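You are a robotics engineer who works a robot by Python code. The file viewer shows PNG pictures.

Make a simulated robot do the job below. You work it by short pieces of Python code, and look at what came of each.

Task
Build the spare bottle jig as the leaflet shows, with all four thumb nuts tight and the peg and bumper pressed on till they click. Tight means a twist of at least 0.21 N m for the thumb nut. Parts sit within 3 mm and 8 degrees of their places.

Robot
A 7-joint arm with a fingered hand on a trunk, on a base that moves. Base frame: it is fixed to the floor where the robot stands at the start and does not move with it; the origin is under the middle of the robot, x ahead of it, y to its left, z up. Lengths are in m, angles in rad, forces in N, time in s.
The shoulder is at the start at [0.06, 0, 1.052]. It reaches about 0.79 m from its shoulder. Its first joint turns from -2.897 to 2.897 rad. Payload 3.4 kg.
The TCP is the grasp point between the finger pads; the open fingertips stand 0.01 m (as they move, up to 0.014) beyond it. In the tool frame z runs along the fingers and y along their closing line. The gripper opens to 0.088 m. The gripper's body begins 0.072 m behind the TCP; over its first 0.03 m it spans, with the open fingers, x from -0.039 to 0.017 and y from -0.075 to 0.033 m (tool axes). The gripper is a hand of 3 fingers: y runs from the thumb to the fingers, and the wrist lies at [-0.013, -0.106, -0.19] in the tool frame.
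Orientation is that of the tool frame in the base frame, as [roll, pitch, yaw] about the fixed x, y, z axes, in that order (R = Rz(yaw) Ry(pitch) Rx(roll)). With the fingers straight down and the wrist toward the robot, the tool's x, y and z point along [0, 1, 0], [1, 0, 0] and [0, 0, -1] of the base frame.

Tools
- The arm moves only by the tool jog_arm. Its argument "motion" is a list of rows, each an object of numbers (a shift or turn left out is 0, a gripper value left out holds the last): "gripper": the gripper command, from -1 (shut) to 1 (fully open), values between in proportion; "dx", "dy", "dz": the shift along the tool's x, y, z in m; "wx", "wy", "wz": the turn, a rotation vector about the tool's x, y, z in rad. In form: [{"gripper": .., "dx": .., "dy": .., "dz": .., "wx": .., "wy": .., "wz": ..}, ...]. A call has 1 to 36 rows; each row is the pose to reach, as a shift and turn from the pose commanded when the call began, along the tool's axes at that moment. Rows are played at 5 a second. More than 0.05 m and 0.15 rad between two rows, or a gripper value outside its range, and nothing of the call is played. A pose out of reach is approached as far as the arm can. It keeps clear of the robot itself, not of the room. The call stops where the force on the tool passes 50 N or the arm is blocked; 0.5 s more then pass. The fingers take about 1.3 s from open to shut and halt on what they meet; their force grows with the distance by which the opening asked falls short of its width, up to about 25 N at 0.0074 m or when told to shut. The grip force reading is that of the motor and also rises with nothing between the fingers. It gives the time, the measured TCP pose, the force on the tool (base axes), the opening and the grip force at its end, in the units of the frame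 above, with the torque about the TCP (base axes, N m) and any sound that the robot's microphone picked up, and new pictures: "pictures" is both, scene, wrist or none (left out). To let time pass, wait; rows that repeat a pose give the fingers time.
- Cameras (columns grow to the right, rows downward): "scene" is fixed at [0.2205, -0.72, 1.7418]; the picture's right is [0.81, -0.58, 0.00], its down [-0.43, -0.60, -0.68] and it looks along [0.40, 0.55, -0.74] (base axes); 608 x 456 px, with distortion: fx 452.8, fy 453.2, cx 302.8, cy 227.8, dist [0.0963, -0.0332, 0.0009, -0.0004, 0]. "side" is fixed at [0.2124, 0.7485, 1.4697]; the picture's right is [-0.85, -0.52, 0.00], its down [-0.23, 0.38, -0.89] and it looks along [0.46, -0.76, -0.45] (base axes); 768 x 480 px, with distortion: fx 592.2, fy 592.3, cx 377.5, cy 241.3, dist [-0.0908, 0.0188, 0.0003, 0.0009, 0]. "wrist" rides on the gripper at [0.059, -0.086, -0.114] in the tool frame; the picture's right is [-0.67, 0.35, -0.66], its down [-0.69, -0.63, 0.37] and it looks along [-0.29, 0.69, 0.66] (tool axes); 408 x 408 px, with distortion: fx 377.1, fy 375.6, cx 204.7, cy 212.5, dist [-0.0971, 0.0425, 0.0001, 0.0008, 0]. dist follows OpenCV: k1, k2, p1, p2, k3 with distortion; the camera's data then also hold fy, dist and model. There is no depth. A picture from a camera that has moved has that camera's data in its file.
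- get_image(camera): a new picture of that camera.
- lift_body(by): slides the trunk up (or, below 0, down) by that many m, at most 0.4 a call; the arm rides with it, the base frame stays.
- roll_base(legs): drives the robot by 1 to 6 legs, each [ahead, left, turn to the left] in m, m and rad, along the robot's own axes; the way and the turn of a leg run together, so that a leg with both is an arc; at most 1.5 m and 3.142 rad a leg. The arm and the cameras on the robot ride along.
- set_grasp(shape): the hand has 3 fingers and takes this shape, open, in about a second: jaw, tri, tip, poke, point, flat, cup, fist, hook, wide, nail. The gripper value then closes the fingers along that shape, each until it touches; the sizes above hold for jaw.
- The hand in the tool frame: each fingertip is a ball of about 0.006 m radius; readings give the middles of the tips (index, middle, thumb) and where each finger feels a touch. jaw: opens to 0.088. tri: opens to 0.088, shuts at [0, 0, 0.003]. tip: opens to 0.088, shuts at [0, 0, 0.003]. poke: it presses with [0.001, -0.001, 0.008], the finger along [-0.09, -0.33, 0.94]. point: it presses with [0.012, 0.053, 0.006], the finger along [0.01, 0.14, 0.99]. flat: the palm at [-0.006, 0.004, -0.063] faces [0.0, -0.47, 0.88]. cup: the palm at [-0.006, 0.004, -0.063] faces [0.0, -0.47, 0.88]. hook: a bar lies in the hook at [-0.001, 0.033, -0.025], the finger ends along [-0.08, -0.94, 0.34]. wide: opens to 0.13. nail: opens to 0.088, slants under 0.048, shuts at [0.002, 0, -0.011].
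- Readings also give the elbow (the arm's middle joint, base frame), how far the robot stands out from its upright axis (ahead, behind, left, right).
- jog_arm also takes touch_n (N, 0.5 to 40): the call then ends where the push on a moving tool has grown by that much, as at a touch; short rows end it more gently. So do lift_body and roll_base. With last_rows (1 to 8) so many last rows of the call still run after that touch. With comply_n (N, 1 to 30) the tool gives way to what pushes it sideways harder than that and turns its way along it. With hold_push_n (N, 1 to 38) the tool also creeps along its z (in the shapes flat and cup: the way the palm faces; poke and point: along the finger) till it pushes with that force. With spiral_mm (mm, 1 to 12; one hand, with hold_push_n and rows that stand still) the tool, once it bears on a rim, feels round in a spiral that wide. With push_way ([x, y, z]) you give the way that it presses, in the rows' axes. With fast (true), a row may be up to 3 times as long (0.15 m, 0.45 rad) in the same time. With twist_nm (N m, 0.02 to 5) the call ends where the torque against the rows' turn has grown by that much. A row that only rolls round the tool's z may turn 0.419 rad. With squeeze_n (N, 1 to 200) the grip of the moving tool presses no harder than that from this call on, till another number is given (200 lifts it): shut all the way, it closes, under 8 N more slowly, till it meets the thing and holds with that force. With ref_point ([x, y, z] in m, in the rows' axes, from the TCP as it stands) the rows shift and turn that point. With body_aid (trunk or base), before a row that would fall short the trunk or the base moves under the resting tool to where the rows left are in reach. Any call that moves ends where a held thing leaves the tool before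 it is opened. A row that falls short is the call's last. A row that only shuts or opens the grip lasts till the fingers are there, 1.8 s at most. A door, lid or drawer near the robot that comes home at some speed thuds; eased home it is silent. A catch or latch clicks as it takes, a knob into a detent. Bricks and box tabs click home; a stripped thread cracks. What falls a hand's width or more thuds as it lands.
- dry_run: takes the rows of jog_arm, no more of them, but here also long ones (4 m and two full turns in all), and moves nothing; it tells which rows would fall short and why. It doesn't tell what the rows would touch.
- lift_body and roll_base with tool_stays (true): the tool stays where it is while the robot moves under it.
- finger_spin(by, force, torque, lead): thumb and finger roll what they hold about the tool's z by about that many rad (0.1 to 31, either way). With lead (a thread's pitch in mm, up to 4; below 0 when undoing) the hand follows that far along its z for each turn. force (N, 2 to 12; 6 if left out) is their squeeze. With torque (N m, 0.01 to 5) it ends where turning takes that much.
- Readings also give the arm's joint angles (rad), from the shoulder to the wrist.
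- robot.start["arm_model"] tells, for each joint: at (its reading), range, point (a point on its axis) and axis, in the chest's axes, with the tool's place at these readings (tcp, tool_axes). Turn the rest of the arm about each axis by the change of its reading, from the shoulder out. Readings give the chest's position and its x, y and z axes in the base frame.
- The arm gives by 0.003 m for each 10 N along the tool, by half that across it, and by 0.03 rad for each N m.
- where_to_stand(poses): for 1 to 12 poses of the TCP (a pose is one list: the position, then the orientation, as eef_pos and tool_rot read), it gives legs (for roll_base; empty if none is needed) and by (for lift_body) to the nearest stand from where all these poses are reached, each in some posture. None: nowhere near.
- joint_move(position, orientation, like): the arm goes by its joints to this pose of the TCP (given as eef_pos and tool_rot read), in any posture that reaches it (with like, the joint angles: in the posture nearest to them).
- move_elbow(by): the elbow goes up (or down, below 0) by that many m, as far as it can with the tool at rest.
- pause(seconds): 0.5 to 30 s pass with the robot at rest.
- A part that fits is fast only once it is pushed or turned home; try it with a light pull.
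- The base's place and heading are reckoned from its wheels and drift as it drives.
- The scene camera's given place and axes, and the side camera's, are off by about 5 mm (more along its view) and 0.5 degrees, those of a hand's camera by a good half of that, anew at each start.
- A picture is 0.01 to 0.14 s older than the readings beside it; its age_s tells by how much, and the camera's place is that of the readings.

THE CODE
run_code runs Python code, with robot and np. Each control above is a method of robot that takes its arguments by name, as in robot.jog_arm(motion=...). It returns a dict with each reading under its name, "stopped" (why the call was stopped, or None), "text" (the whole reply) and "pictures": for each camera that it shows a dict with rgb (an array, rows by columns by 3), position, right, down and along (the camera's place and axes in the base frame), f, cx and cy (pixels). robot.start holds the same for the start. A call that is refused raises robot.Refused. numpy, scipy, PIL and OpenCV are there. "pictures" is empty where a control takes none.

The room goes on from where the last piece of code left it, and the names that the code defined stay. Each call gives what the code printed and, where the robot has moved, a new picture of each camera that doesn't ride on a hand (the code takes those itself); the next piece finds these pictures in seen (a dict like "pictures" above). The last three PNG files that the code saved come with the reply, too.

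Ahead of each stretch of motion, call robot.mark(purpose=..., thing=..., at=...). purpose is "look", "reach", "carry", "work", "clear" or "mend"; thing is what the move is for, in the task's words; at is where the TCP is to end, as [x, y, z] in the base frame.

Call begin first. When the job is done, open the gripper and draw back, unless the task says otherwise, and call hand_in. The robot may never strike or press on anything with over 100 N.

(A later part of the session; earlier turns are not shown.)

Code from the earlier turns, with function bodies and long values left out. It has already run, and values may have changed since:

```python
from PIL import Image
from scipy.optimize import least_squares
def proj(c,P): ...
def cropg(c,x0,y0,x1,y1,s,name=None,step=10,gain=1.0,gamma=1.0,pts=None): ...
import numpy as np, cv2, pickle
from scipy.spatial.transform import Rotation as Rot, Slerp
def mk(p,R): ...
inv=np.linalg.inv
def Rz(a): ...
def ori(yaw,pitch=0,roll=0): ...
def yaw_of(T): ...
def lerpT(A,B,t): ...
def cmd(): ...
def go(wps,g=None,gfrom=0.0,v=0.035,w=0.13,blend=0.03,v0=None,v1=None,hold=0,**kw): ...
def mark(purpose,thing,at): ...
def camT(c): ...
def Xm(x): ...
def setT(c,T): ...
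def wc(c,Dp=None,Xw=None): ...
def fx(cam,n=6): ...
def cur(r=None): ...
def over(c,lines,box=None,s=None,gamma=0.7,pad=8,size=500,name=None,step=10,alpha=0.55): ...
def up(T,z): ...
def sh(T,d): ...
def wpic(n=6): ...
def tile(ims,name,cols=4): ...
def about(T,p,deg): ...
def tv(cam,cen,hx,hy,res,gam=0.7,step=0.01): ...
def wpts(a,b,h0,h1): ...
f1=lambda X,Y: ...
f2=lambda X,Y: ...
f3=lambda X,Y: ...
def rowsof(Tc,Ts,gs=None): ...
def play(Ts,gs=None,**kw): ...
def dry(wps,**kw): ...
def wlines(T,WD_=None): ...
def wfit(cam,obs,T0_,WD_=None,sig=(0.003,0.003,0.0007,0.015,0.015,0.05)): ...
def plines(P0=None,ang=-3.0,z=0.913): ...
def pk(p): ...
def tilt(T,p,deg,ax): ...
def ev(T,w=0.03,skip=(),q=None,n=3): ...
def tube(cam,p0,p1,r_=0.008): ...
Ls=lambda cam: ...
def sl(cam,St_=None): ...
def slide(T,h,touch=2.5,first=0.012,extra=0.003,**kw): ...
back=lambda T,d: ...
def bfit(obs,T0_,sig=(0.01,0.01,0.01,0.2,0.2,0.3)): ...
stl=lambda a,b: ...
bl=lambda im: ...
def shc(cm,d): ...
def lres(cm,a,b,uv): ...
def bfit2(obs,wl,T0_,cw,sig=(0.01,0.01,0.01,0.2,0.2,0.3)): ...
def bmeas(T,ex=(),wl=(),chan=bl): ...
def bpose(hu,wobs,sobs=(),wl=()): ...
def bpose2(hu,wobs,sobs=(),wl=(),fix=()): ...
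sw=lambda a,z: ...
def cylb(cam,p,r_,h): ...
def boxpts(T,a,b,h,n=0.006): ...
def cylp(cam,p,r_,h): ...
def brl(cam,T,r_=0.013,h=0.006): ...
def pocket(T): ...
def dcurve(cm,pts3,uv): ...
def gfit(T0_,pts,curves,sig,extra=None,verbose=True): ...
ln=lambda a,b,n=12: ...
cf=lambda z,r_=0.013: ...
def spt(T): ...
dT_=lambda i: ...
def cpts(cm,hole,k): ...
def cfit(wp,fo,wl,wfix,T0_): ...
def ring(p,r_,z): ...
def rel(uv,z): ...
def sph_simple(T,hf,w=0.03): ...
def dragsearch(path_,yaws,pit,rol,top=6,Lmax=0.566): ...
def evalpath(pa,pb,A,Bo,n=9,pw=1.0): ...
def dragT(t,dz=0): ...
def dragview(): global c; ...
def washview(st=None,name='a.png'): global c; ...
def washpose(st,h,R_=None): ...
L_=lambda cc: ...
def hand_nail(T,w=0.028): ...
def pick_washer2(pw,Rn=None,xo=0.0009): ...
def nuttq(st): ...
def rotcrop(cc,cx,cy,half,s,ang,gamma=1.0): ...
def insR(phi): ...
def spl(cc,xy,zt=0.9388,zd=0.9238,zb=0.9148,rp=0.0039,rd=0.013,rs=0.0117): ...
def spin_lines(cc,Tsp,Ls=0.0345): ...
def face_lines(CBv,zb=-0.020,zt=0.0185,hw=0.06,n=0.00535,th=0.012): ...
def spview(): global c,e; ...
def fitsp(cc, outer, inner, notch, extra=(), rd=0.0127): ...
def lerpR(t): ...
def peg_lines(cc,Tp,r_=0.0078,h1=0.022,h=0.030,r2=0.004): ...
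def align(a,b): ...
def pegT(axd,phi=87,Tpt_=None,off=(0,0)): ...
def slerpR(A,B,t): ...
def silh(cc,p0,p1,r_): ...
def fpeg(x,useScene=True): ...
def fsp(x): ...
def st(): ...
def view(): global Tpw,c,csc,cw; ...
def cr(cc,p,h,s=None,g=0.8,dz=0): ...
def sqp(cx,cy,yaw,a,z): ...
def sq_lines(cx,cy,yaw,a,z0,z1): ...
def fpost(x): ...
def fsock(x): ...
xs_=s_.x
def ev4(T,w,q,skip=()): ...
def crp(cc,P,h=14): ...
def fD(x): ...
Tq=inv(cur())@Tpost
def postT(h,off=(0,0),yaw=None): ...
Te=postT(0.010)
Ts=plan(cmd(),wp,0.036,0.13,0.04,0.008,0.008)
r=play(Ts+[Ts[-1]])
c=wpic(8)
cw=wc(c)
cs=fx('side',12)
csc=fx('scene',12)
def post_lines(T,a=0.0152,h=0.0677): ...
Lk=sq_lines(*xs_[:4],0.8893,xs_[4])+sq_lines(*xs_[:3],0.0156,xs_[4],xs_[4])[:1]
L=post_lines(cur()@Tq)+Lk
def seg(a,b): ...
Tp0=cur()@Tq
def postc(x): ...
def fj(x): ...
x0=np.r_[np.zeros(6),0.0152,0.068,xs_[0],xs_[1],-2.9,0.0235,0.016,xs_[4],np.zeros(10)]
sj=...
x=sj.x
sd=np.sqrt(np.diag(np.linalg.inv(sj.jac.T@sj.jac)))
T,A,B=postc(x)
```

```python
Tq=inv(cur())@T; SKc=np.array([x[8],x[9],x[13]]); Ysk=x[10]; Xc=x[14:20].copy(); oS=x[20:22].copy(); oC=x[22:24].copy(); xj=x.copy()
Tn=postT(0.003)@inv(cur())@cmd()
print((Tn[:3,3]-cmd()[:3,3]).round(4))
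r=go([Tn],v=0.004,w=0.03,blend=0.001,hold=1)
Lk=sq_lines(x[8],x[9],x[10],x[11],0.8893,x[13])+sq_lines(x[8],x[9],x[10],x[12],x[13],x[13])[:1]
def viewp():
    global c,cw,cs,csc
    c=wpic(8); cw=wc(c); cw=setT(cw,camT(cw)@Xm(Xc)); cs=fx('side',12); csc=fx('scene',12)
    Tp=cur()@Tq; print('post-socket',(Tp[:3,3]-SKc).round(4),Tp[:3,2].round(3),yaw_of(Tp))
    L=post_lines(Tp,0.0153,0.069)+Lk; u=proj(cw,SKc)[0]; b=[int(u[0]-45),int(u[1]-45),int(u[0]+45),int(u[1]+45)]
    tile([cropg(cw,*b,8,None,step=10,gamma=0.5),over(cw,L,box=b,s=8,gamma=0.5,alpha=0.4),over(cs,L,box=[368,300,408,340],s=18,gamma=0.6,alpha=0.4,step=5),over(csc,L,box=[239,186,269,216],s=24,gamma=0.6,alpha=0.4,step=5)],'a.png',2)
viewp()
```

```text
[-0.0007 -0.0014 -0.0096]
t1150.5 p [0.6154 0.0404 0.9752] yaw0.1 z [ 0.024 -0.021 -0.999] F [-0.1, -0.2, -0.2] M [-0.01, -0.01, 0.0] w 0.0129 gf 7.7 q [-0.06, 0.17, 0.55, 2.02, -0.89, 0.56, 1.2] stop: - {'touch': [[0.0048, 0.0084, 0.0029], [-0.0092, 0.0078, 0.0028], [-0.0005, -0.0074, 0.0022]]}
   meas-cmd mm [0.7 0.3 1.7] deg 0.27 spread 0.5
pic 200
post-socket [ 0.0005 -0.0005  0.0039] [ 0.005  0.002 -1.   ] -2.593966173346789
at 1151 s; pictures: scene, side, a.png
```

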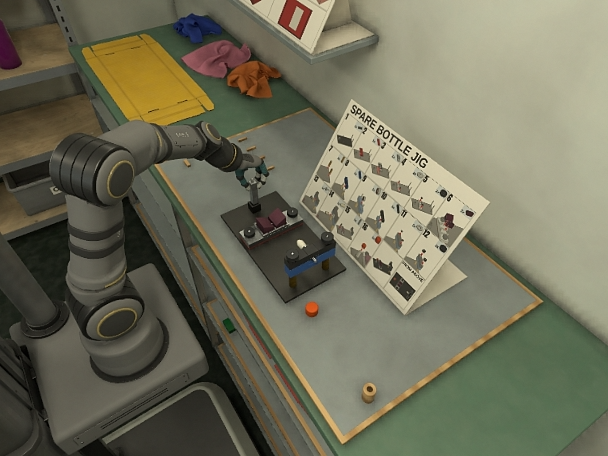

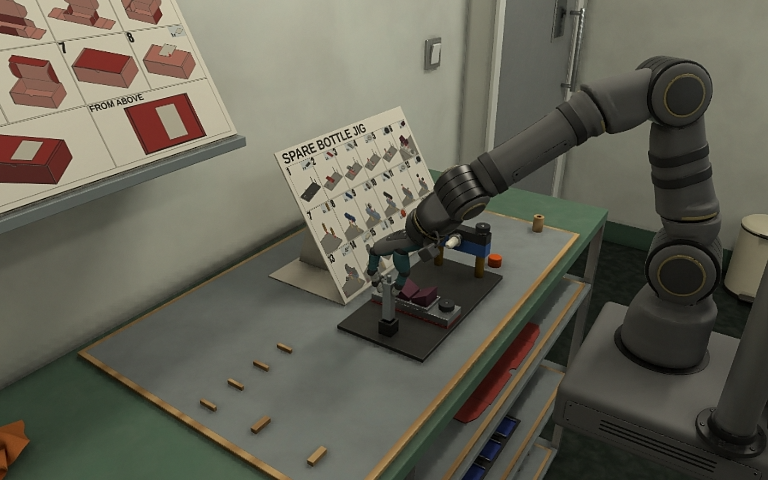

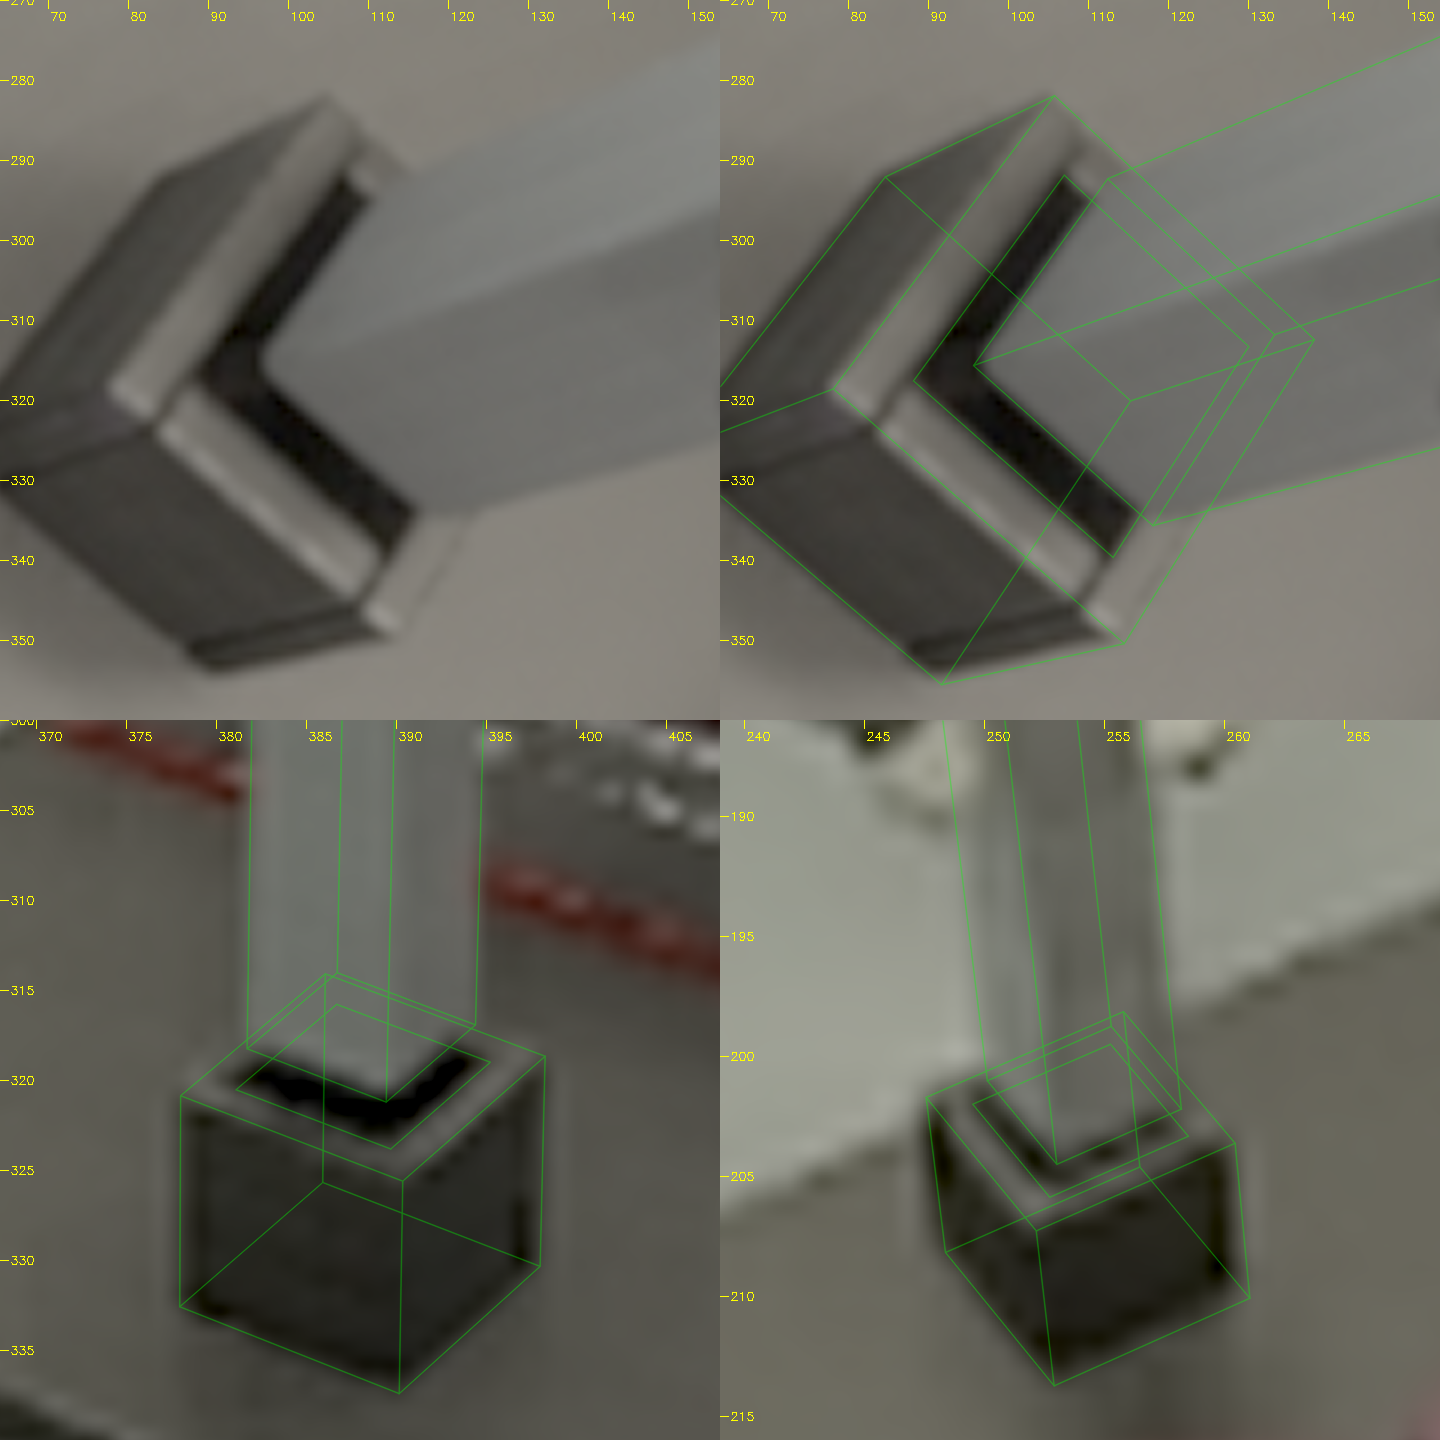

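```python
T1=sh(cmd(),[-0.0004,0.0007,0])
Ts=[up(T1,-d) for d in (0.001,0.0025,0.004,0.0055,0.007,0.010,0.014,0.018,0.022,0.025,0.027,0.029,0.031,0.033)]
mark('carry','square post',up(T1,-0.027))
r=play(Ts,touch_n=3); print(r['stopped'],r.get('heard'))
viewp()
```

```text
t1152.2 p [0.6151 0.0406 0.9719] yaw0.0 z [ 0.025 -0.021 -0.999] F [0.9, 0.5, -0.4] M [-0.01, -0.03, 0.0] w 0.0119 gf 7.9 q [-0.07, 0.17, 0.55, 2.02, -0.9, 0.56, 1.22] stop: stopped in row 6: the force on the tool changed by as much as was asked; the commanded pos {'touch': [[0.0054, 0.0086, 0.0015], [-0.0093, 0.0094, 0.0035], [0.0001, -0.0075, 0.0013]]}
   meas-cmd mm [ 0.3 -0.8  1.5] deg 0.25 spread 0.8
stopped in row 6: the force on the tool changed by as much as was asked; the commanded pose now lies on the row's line, as far along as the tool got None
pic 201
post-socket [ 0.0002 -0.0003  0.0006] [ 0.005  0.002 -1.   ] -2.6804962526716993
at 1152 s; pictures: scene, side, a.png
```

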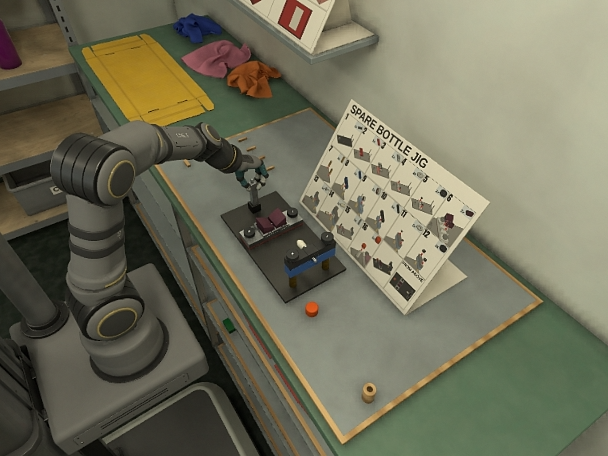

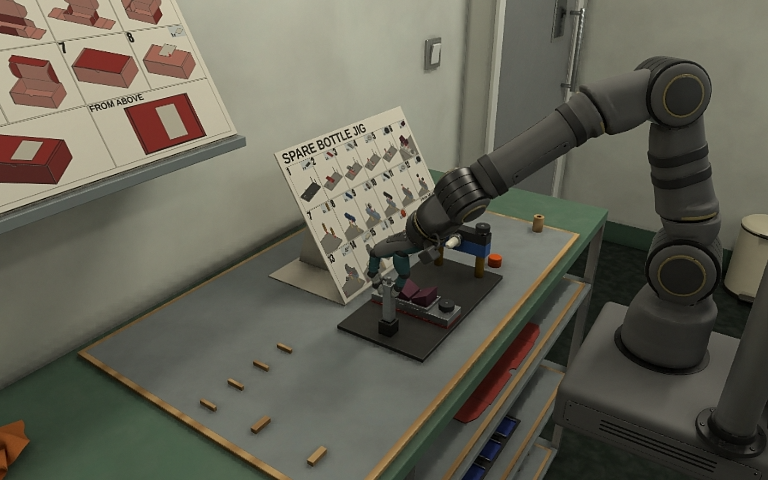

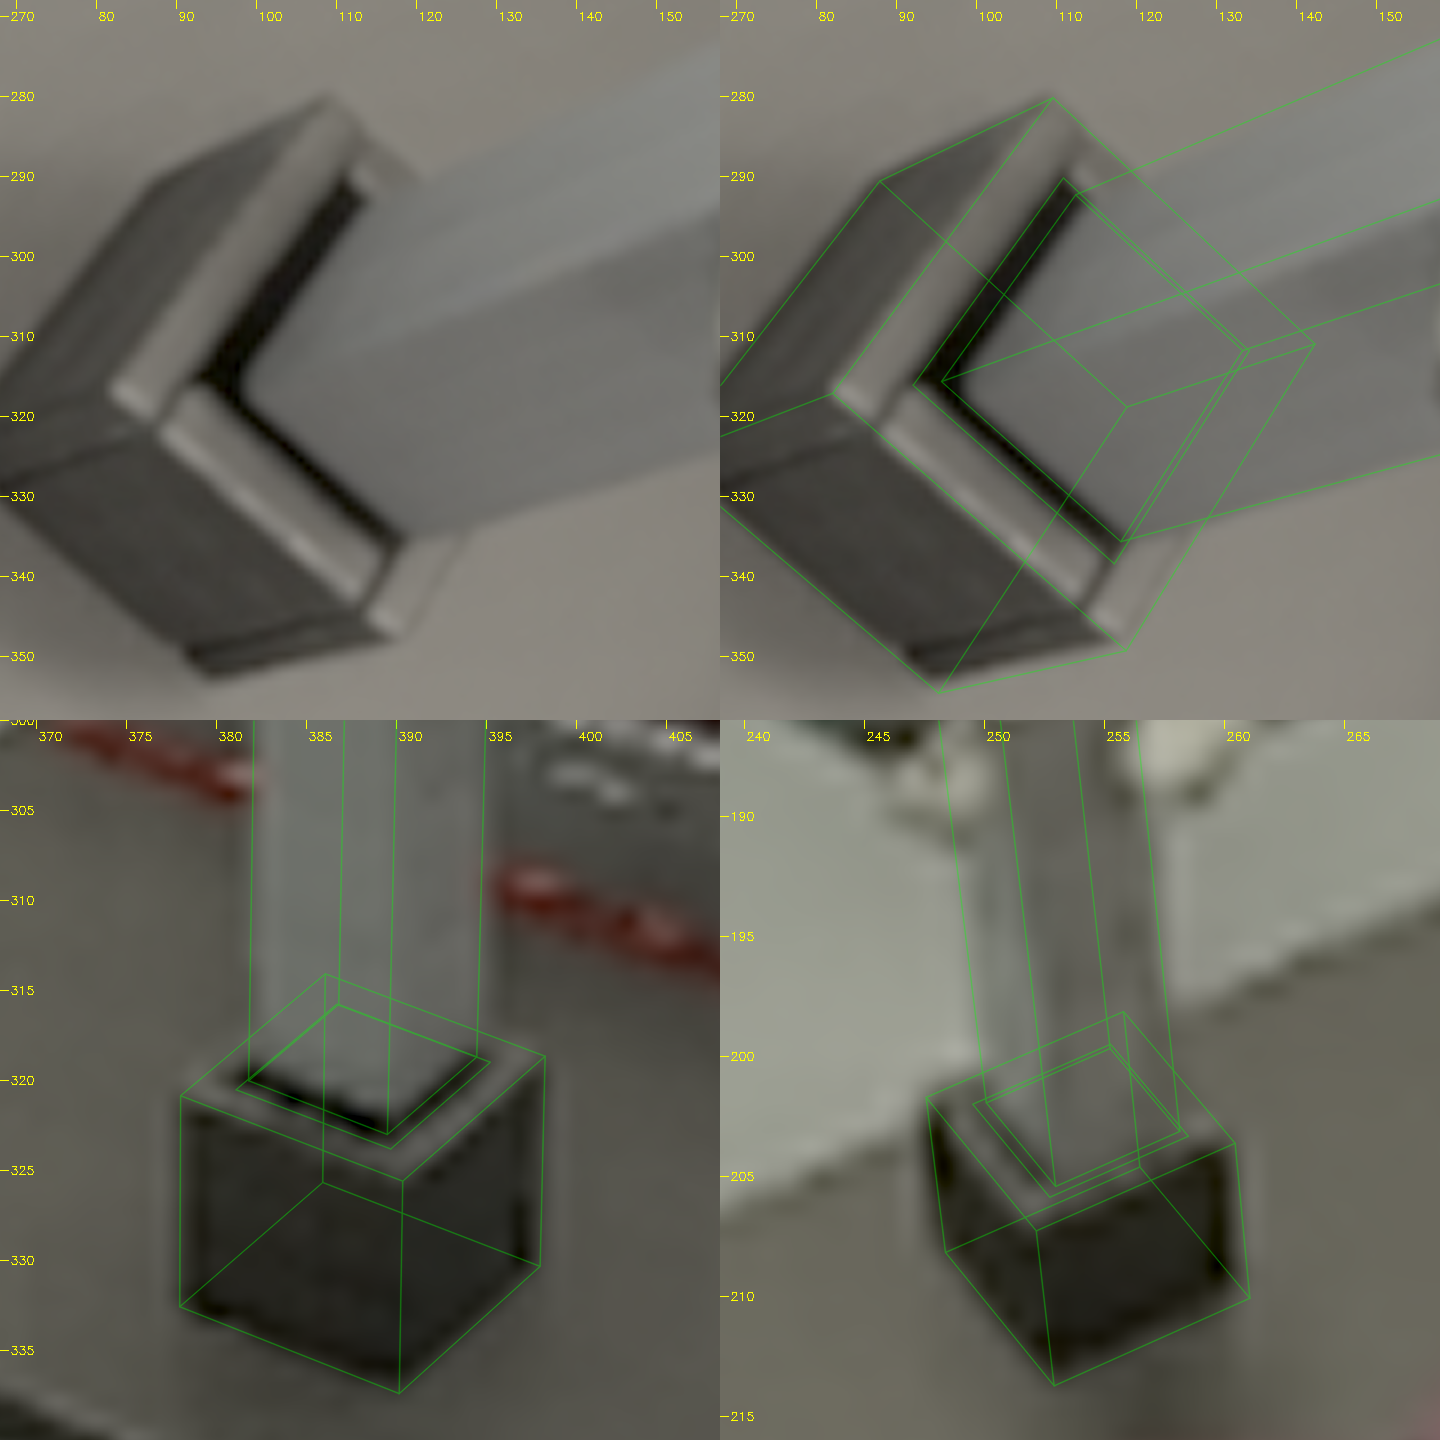

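```python
T1=sh(cmd(),[-0.0002,0.0017,0.0015])
Ts=[lerpT(cmd(),T1,0.6),T1,T1]+[up(T1,-d) for d in (0.0015,0.003,0.0045,0.006,0.009,0.013,0.017,0.021,0.024,0.026,0.028,0.030,0.032)]
r=play(Ts,touch_n=3); print(r['stopped'],r.get('heard'))
viewp()
```

```text
t1154.0 p [0.6151 0.0427 0.9716] yaw0.0 z [ 0.025 -0.022 -0.999] F [0.0, -1.1, 0.9] M [0.03, 0.01, 0.01] w 0.0138 gf 7.4 q [-0.08, 0.18, 0.55, 2.02, -0.91, 0.57, 1.23] stop: stopped in row 6: the force on the tool changed by as much as was asked; the commanded pos {'touch': [[0.0056, 0.0089, 0.002], [-0.0089, 0.0088, 0.0027], [-0.002, -0.0073, 0.0022]]}
   meas-cmd mm [0.9 0.1 0.7] deg 0.26 spread 0.6
stopped in row 6: the force on the tool changed by as much as was asked; the commanded pose now lies on the row's line, as far along as the tool got None
pic 202
post-socket [0.0003 0.0018 0.0002] [ 0.005  0.001 -1.   ] -2.6919516634125875
at 1154 s; pictures: scene, side, a.png
```

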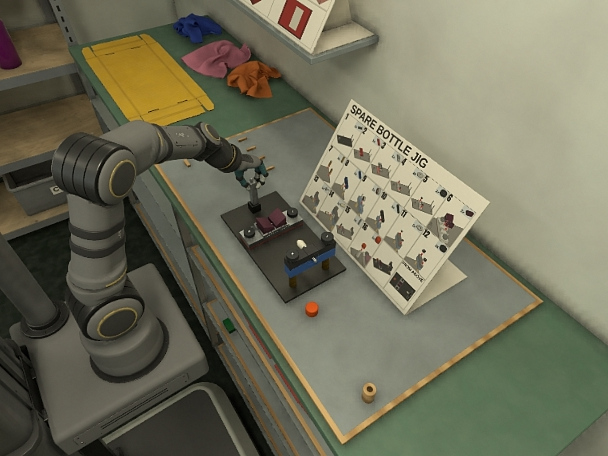

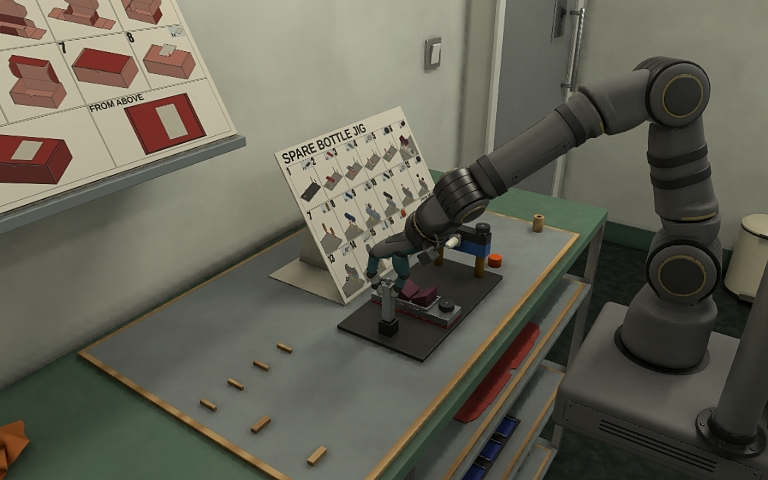

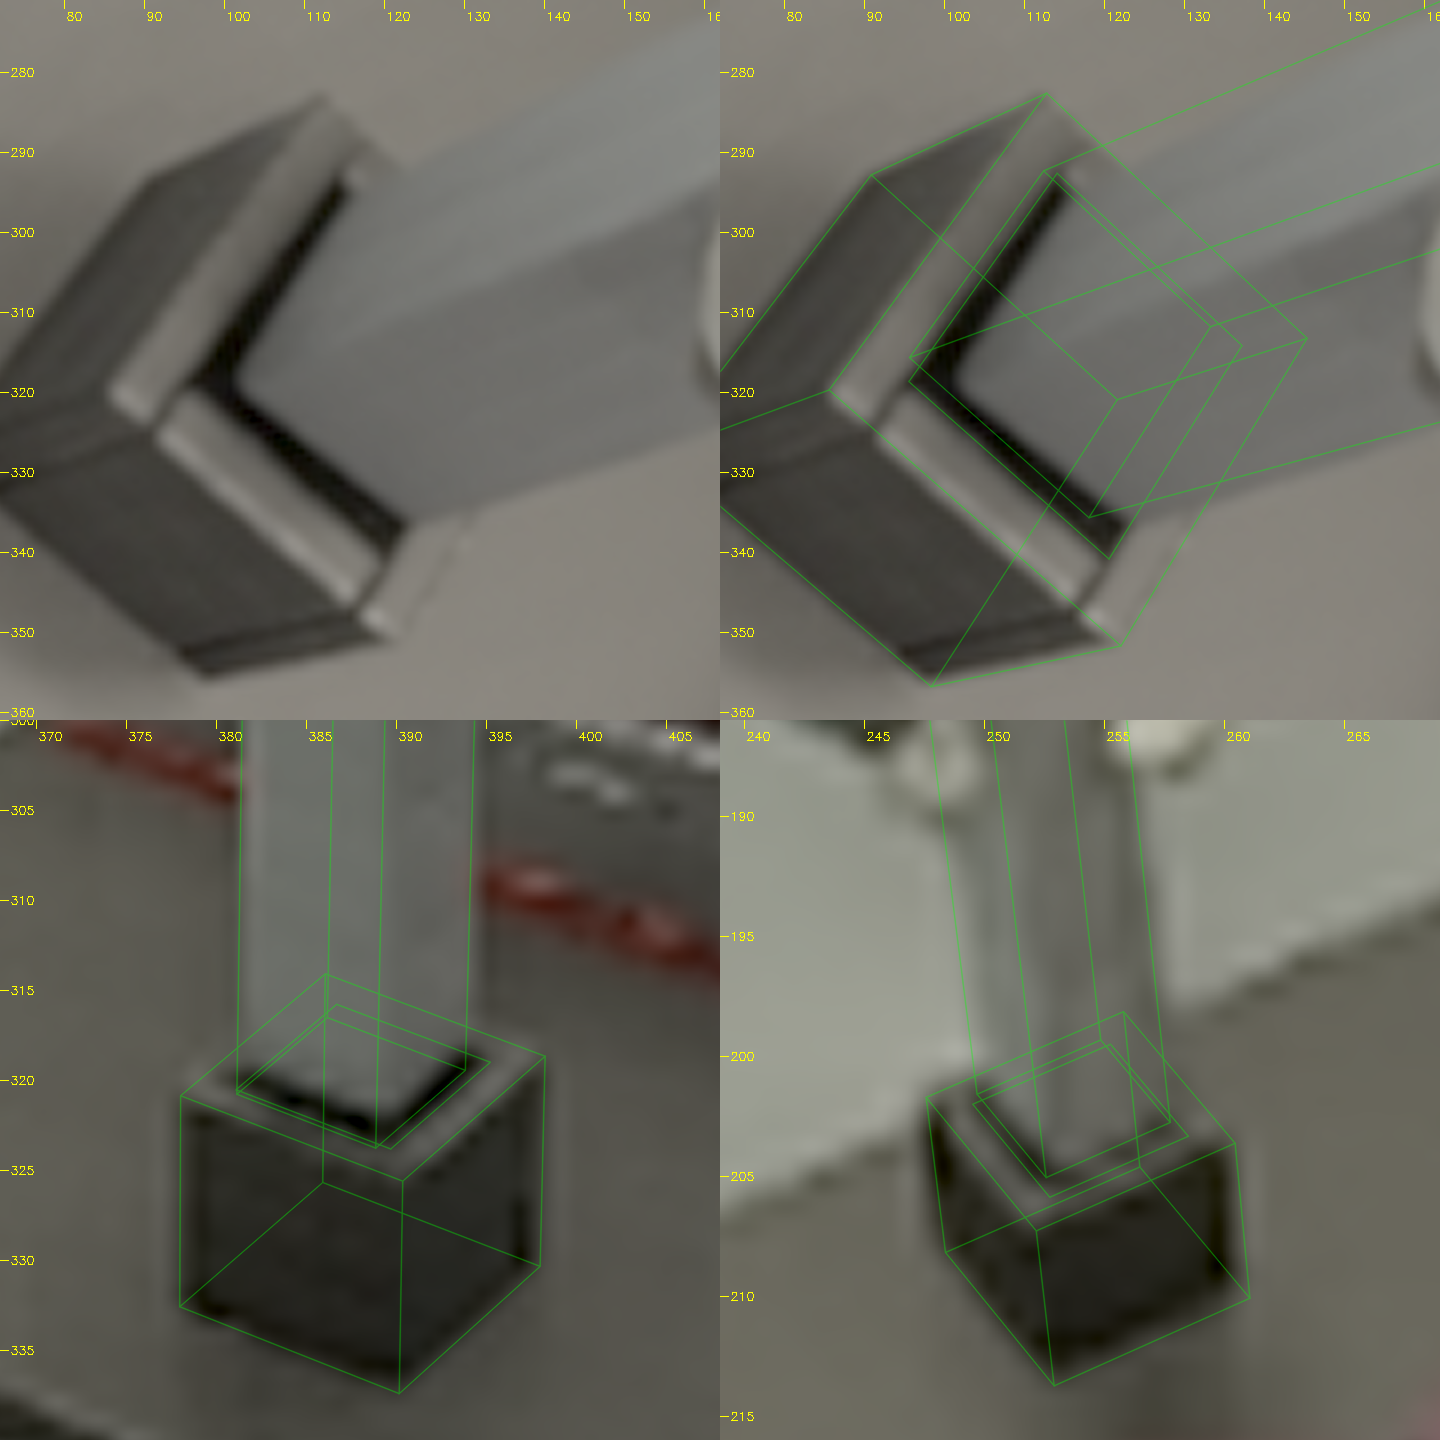

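```python
tile([cropg(cw,80,275,150,360,16,None,step=5,gamma=0.5)],'a.png',1)
tile([cropg(cw,175,245,245,310,12,None,step=5,gamma=0.7),cropg(cs,372,268,402,340,14,None,step=5,gamma=0.6),cropg(csc,240,170,268,216,20,None,step=5,gamma=0.6)],'b.png',3)
```

```text
at 1154 s; pictures: a.png, b.png
```

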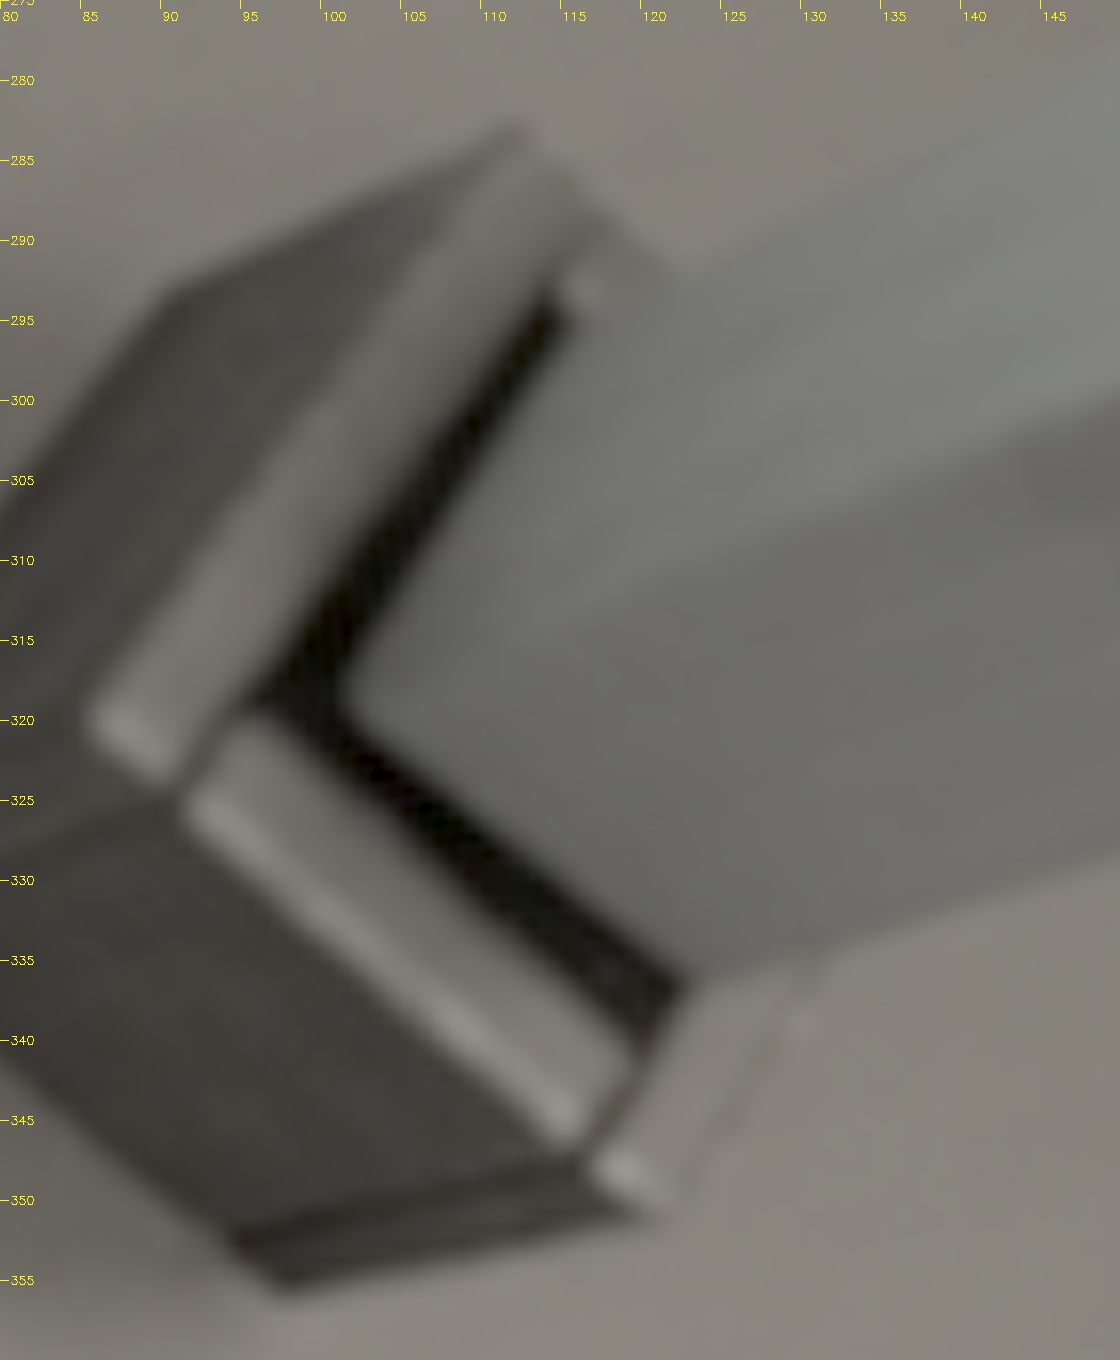

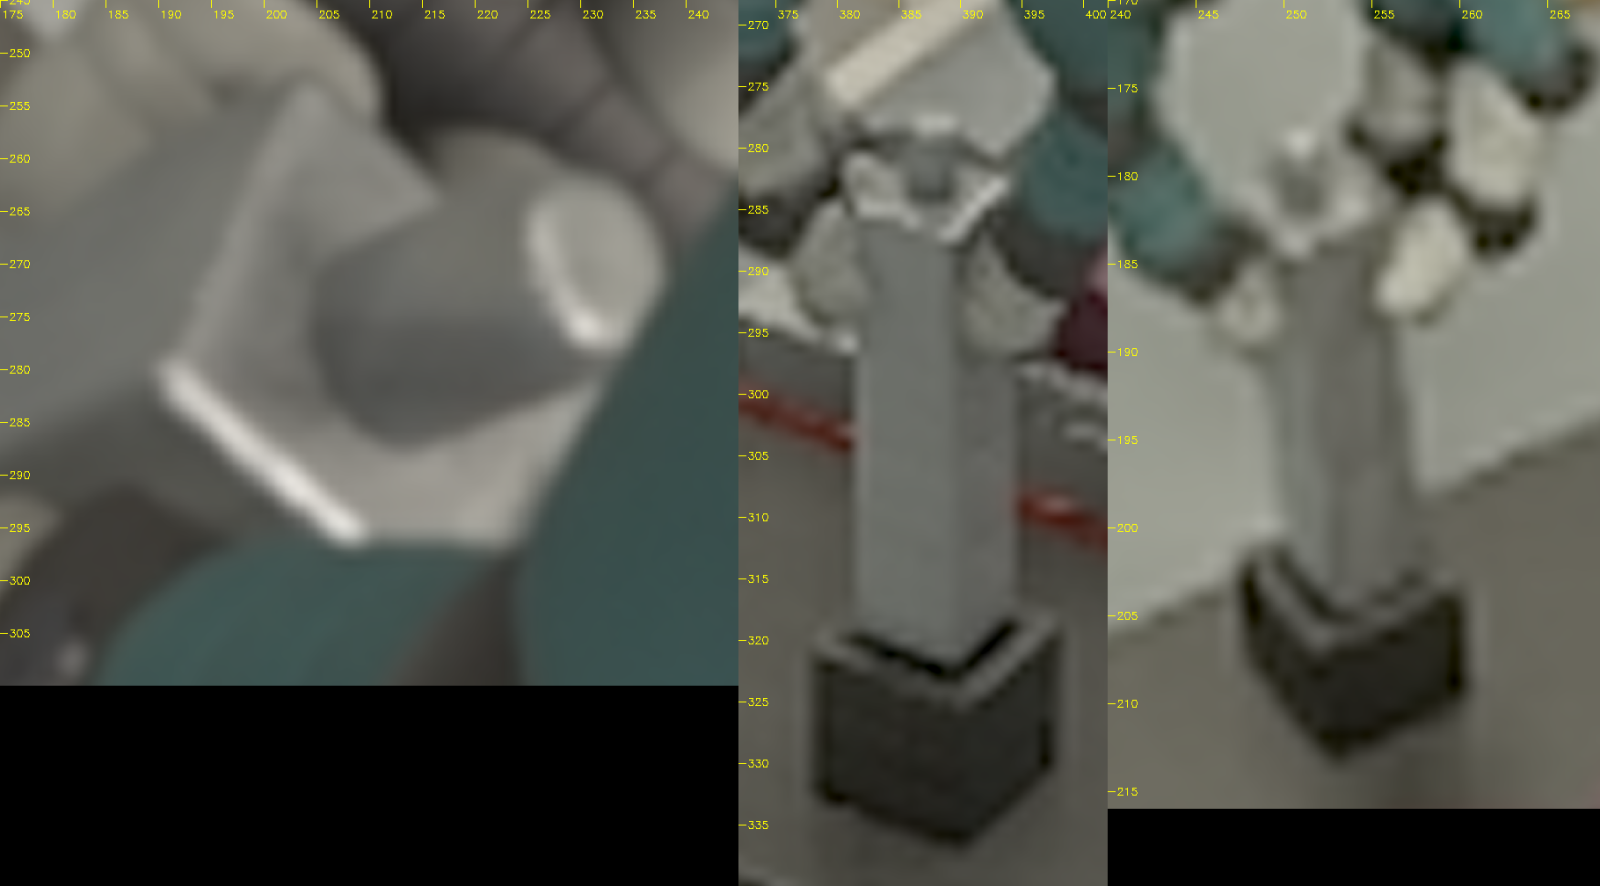

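```python
Tp0=cur()@Tq
def fk2(y):
    x=xj.copy(); x[:6]=y[:6]; T,A,B=postc(x); sx,sy,syaw,so,si,sz=x[8:14]; cc=setT(cw,camT(cw)@Xm(y[6:12])); r_=[]
    SO=sqp(sx,sy,syaw,so,sz); SI=sqp(sx,sy,syaw,si,sz); SB=sqp(sx,sy,syaw,so,0.8893)
    def E(cm,a,b,pts,sg,off=0): r_.extend([dcurve(cm,seg(a,b),np.array(p)-off)/sg for p in pts])
    E(cc,SO[2],SO[3],[(88,316),(98,302),(108,288)],0.5); E(cc,SO[3],SO[0],[(93,328),(103,336),(113,344.5)],0.5); E(cc,SO[0],SO[1],[(123,349),(127,342),(131,335)],0.5)
    r_.extend(((proj(cc,SB[[2,0]])-[(90.3,293),(97.8,356.5)])/0.6).ravel())
    E(cc,SI[2],SI[3],[(97,316),(105,304.7),(113,293.7)],0.4); E(cc,SI[3],SI[0],[(98,320.7),(105,327),(112,333.5),(119,340)],0.4); E(cc,SI[0],SI[1],[(120.3,340.5),(122.7,337)],0.5)
    E(cc,A[2],A[3],[(102.5,315.3),(108.5,306),(115,296.2)],0.4); E(cc,A[3],A[0],[(103,321),(112,328),(121,335.2)],0.4)
    E(cc,A[0],B[0],[(128,335.2),(140,331.5),(149,328.7)],0.6); E(cc,A[3],B[3],[(120,311.5),(135,305.2),(148,299.5),(183,282.5)],0.6); E(cc,A[2],B[2],[(125,291),(140,283.5),(178,265.3),(192,258.2)],0.6)
    E(cc,B[3],B[0],[(190.5,283),(206,295.5)],0.7); E(cc,B[2],B[3],[(192,276.5),(200,259.5)],0.7); E(cc,B[1],B[2],[(208,256),(215,263)],0.7)
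    o=oS; E(cs,A[2],B[2],[(381.5,314),(381.4,302)],0.25,o); E(cs,A[0],B[0],[(394.6,302),(394.5,314)],0.25,o); E(cs,A[3],B[3],[(389.4,305)],0.4,o); r_.extend((proj(cs,B[3])[0]+o-[389.2,287.6])/0.5)
    o2=oC; E(csc,A[3],B[3],[(249.0,192),(249.9,199)],0.3,o2); E(csc,A[1],B[1],[(256.5,190),(257.4,197)],0.3,o2)
    r_.extend(y[6:9]/0.0008); r_.extend(y[9:12]/0.003); r_.append((A[:,2].min()-sz+0.0002)/0.0004)
    return np.array(r_)
sj=least_squares(fk2,np.zeros(12),x_scale=np.r_[[.001]*3,[.01]*3,[.001]*3,[.003]*3],loss='soft_l1'); y=sj.x; print(y.round(4)); print(fk2(y).round(1))
x=xj.copy(); x[:6]=y[:6]; T,A,B=postc(x); print('post bottom - socket',(T[:3,3]-SKc).round(4),'axis',T[:3,2].round(4),'yaw',yaw_of(T)); print(((A-SKc)@Rz(Ysk)*1000).round(1))
```

```text
[ 0.0008 -0.0029  0.0001 -0.0375  0.0026  0.037   0.0002 -0.0002 -0.0005 -0.0002  0.0011 -0.0005]
[ 0.3 -0.1 -0.6 -2.1 -0.9 -0.5  0.1  0.5  0.9  0.2 -0.3  0.1  0.3  0.1  0.   0.4  1.   0.8  0.3 -0.3 -0.2 -0.6 -0.2 -0.2  0.1 -0.1  0.3  0.3  1.3
  1.2  1.1 -1.3 -1.3 -0.9  2.6 -0.9 -0.5 -0.8 -0.3 -0.6  1.1  0.1 -0.3 -0.2  0.1  0.7  0.6 -1.1 -0.8  0.4  0.7  0.1  0.2  0.6  1.7  1.7  0.2 -0.2
 -0.7 -0.1  0.4 -0.2  0.5]
post bottom - socket [ 0.0011 -0.0011  0.0003] axis [ 0.0034 -0.0361 -0.9993] yaw -0.5613498426650445
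[[-6.2 -9.   0.5]
 [ 9.1 -8.4  0.6]
 [ 8.5  6.9  0. ]
 [-6.8  6.3 -0. ]]
at 1154 s; pictures: none, as the robot has not moved
```

```python
Tq=inv(cur())@T
Tw=mk(SKc+[0.0002,-0.0004,0.003],ori(Ysk+0.7,0,0)); Tw=tilt(Tw,Tw[:3,3],-1.2,[1,0,0]); print(Tw[:3,2])
Tn=Tw@inv(Tq)@inv(cur())@cmd(); print((Tn[:3,3]-cmd()[:3,3]).round(4))
r=play([up(cmd(),0.0025),Tn,Tn])
viewp()
```

```text
[ 0.     -0.0209 -0.9998]
[-0.0006 -0.0001  0.0028]
t1154.7 p [0.6146 0.0419 0.9745] yaw-1.4 z [ 0.015 -0.007 -1.   ] F [0.3, -0.3, -0.4] M [-0.03, 0.04, -0.02] w 0.0138 gf 7.4 q [-0.07, 0.17, 0.55, 2.01, -0.87, 0.58, 1.22] stop: - {'touch': [[0.0054, 0.0084, 0.0024], [-0.009, 0.0084, 0.003], [-0.0005, -0.007, 0.0022]]}
   meas-cmd mm [ 1.1 -0.7  0.8] deg 0.20 spread 0.6
pic 203
post-socket [ 0.     -0.0011  0.0031] [-0.006 -0.021 -1.   ] -1.939040779615607
at 1155 s; pictures: scene, side, a.png
```

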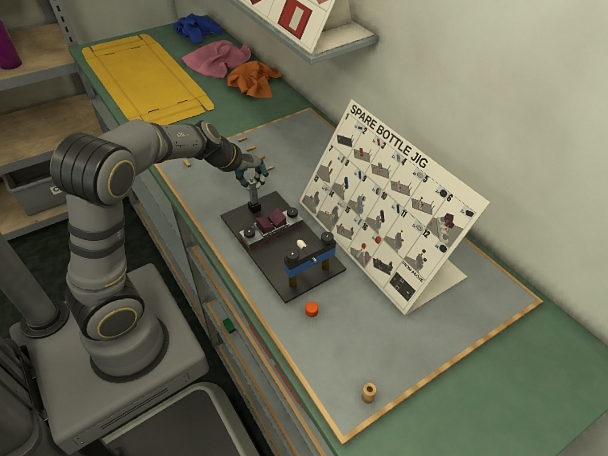

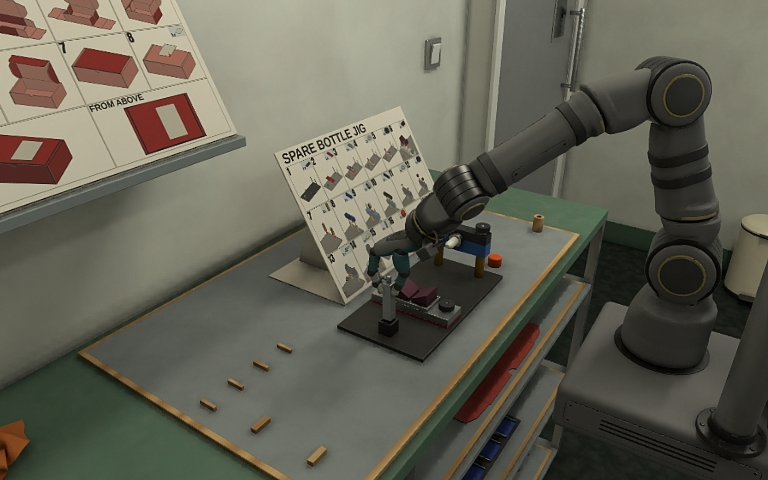

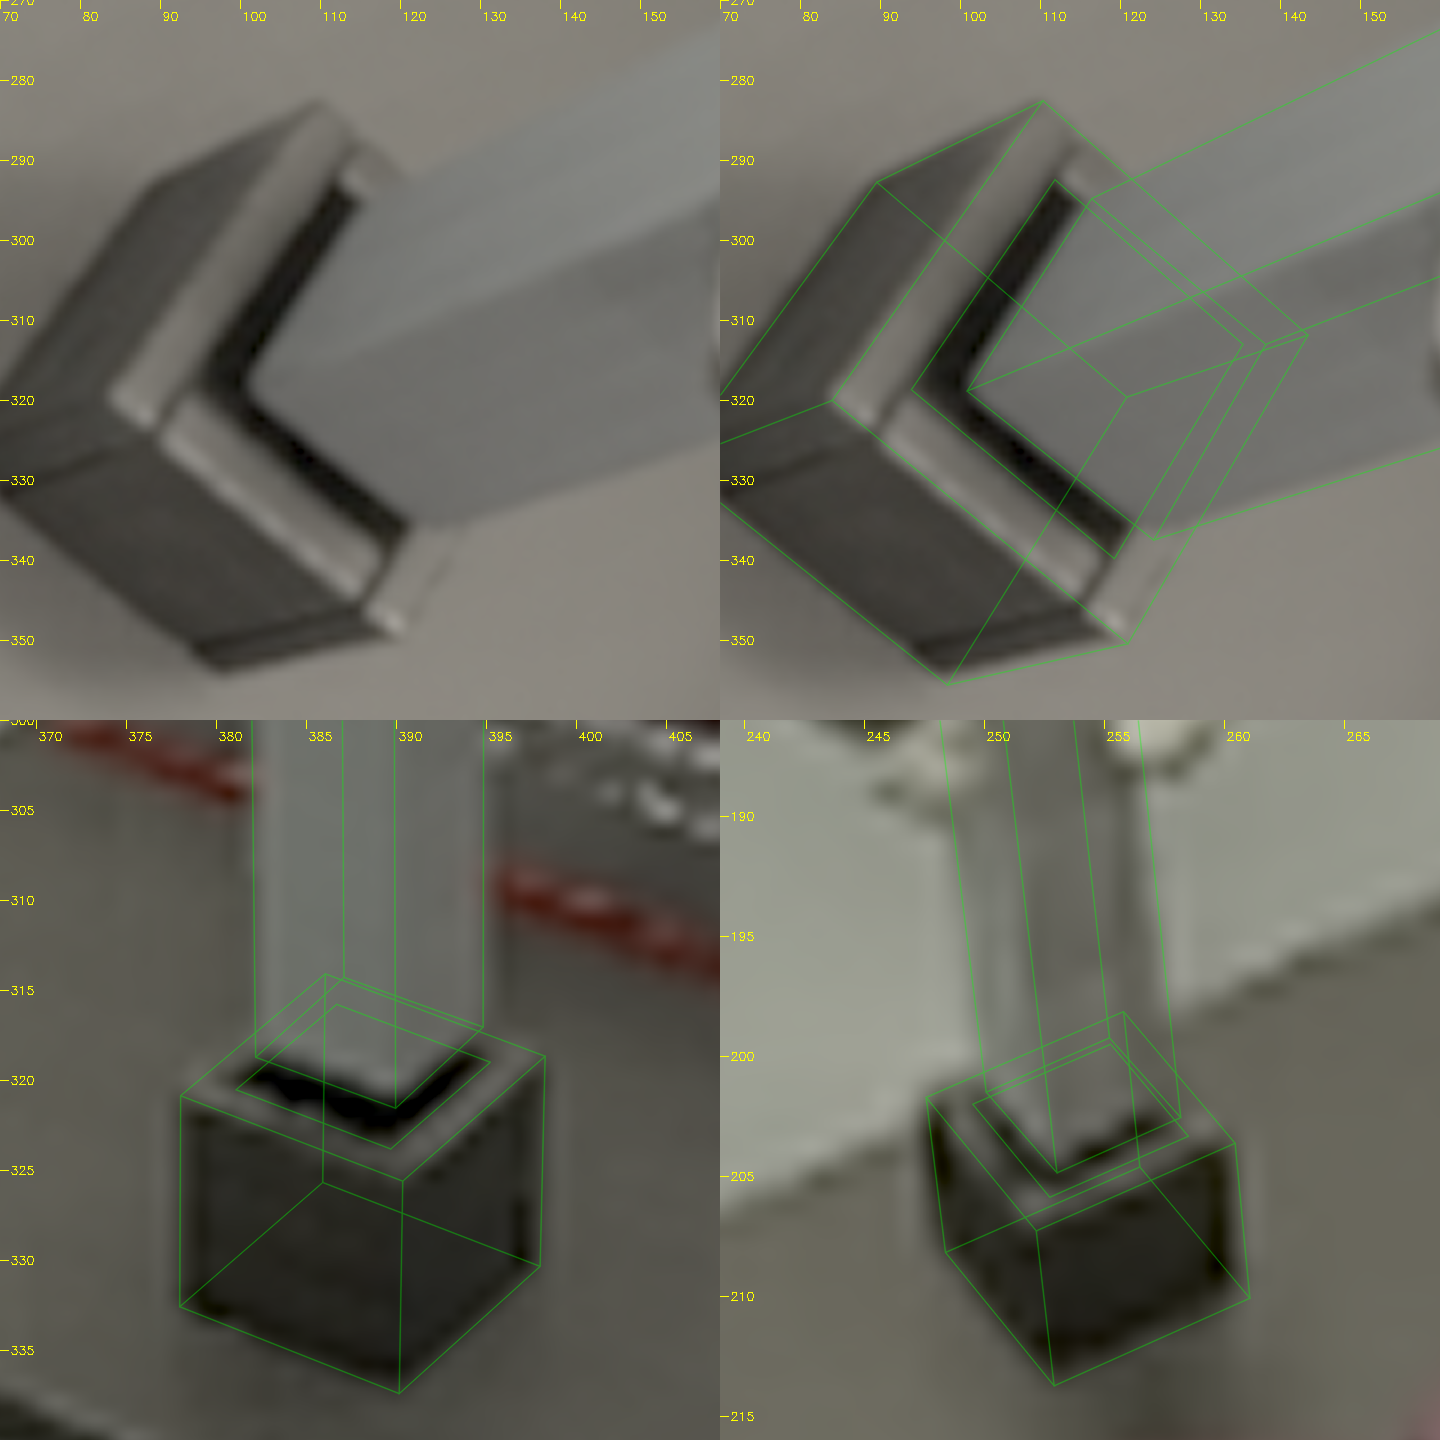

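```python
Tn=about(sh(cmd(),[0.0002,0.0015,-0.0016]),SKc,-0.5)
r=play([Tn,Tn])
viewp()
```

```text
t1155.3 p [0.6146 0.0439 0.9731] yaw-2.0 z [ 0.015 -0.007 -1.   ] F [0.7, 0.0, -1.5] M [0.01, 0.0, 0.01] w 0.0138 gf 8.1 q [-0.08, 0.18, 0.55, 2.01, -0.89, 0.59, 1.25] stop: - {'touch': [[0.0053, 0.0093, 0.0019], [-0.0087, 0.0087, 0.0035], [-0.001, -0.0076, 0.0021]]}
   meas-cmd mm [ 0.8 -0.2  1. ] deg 0.17 spread 0.6
pic 204
post-socket [-0.0001  0.001   0.0018] [-0.007 -0.02  -1.   ] -2.5185405610610787
at 1155 s; pictures: scene, side, a.png
```

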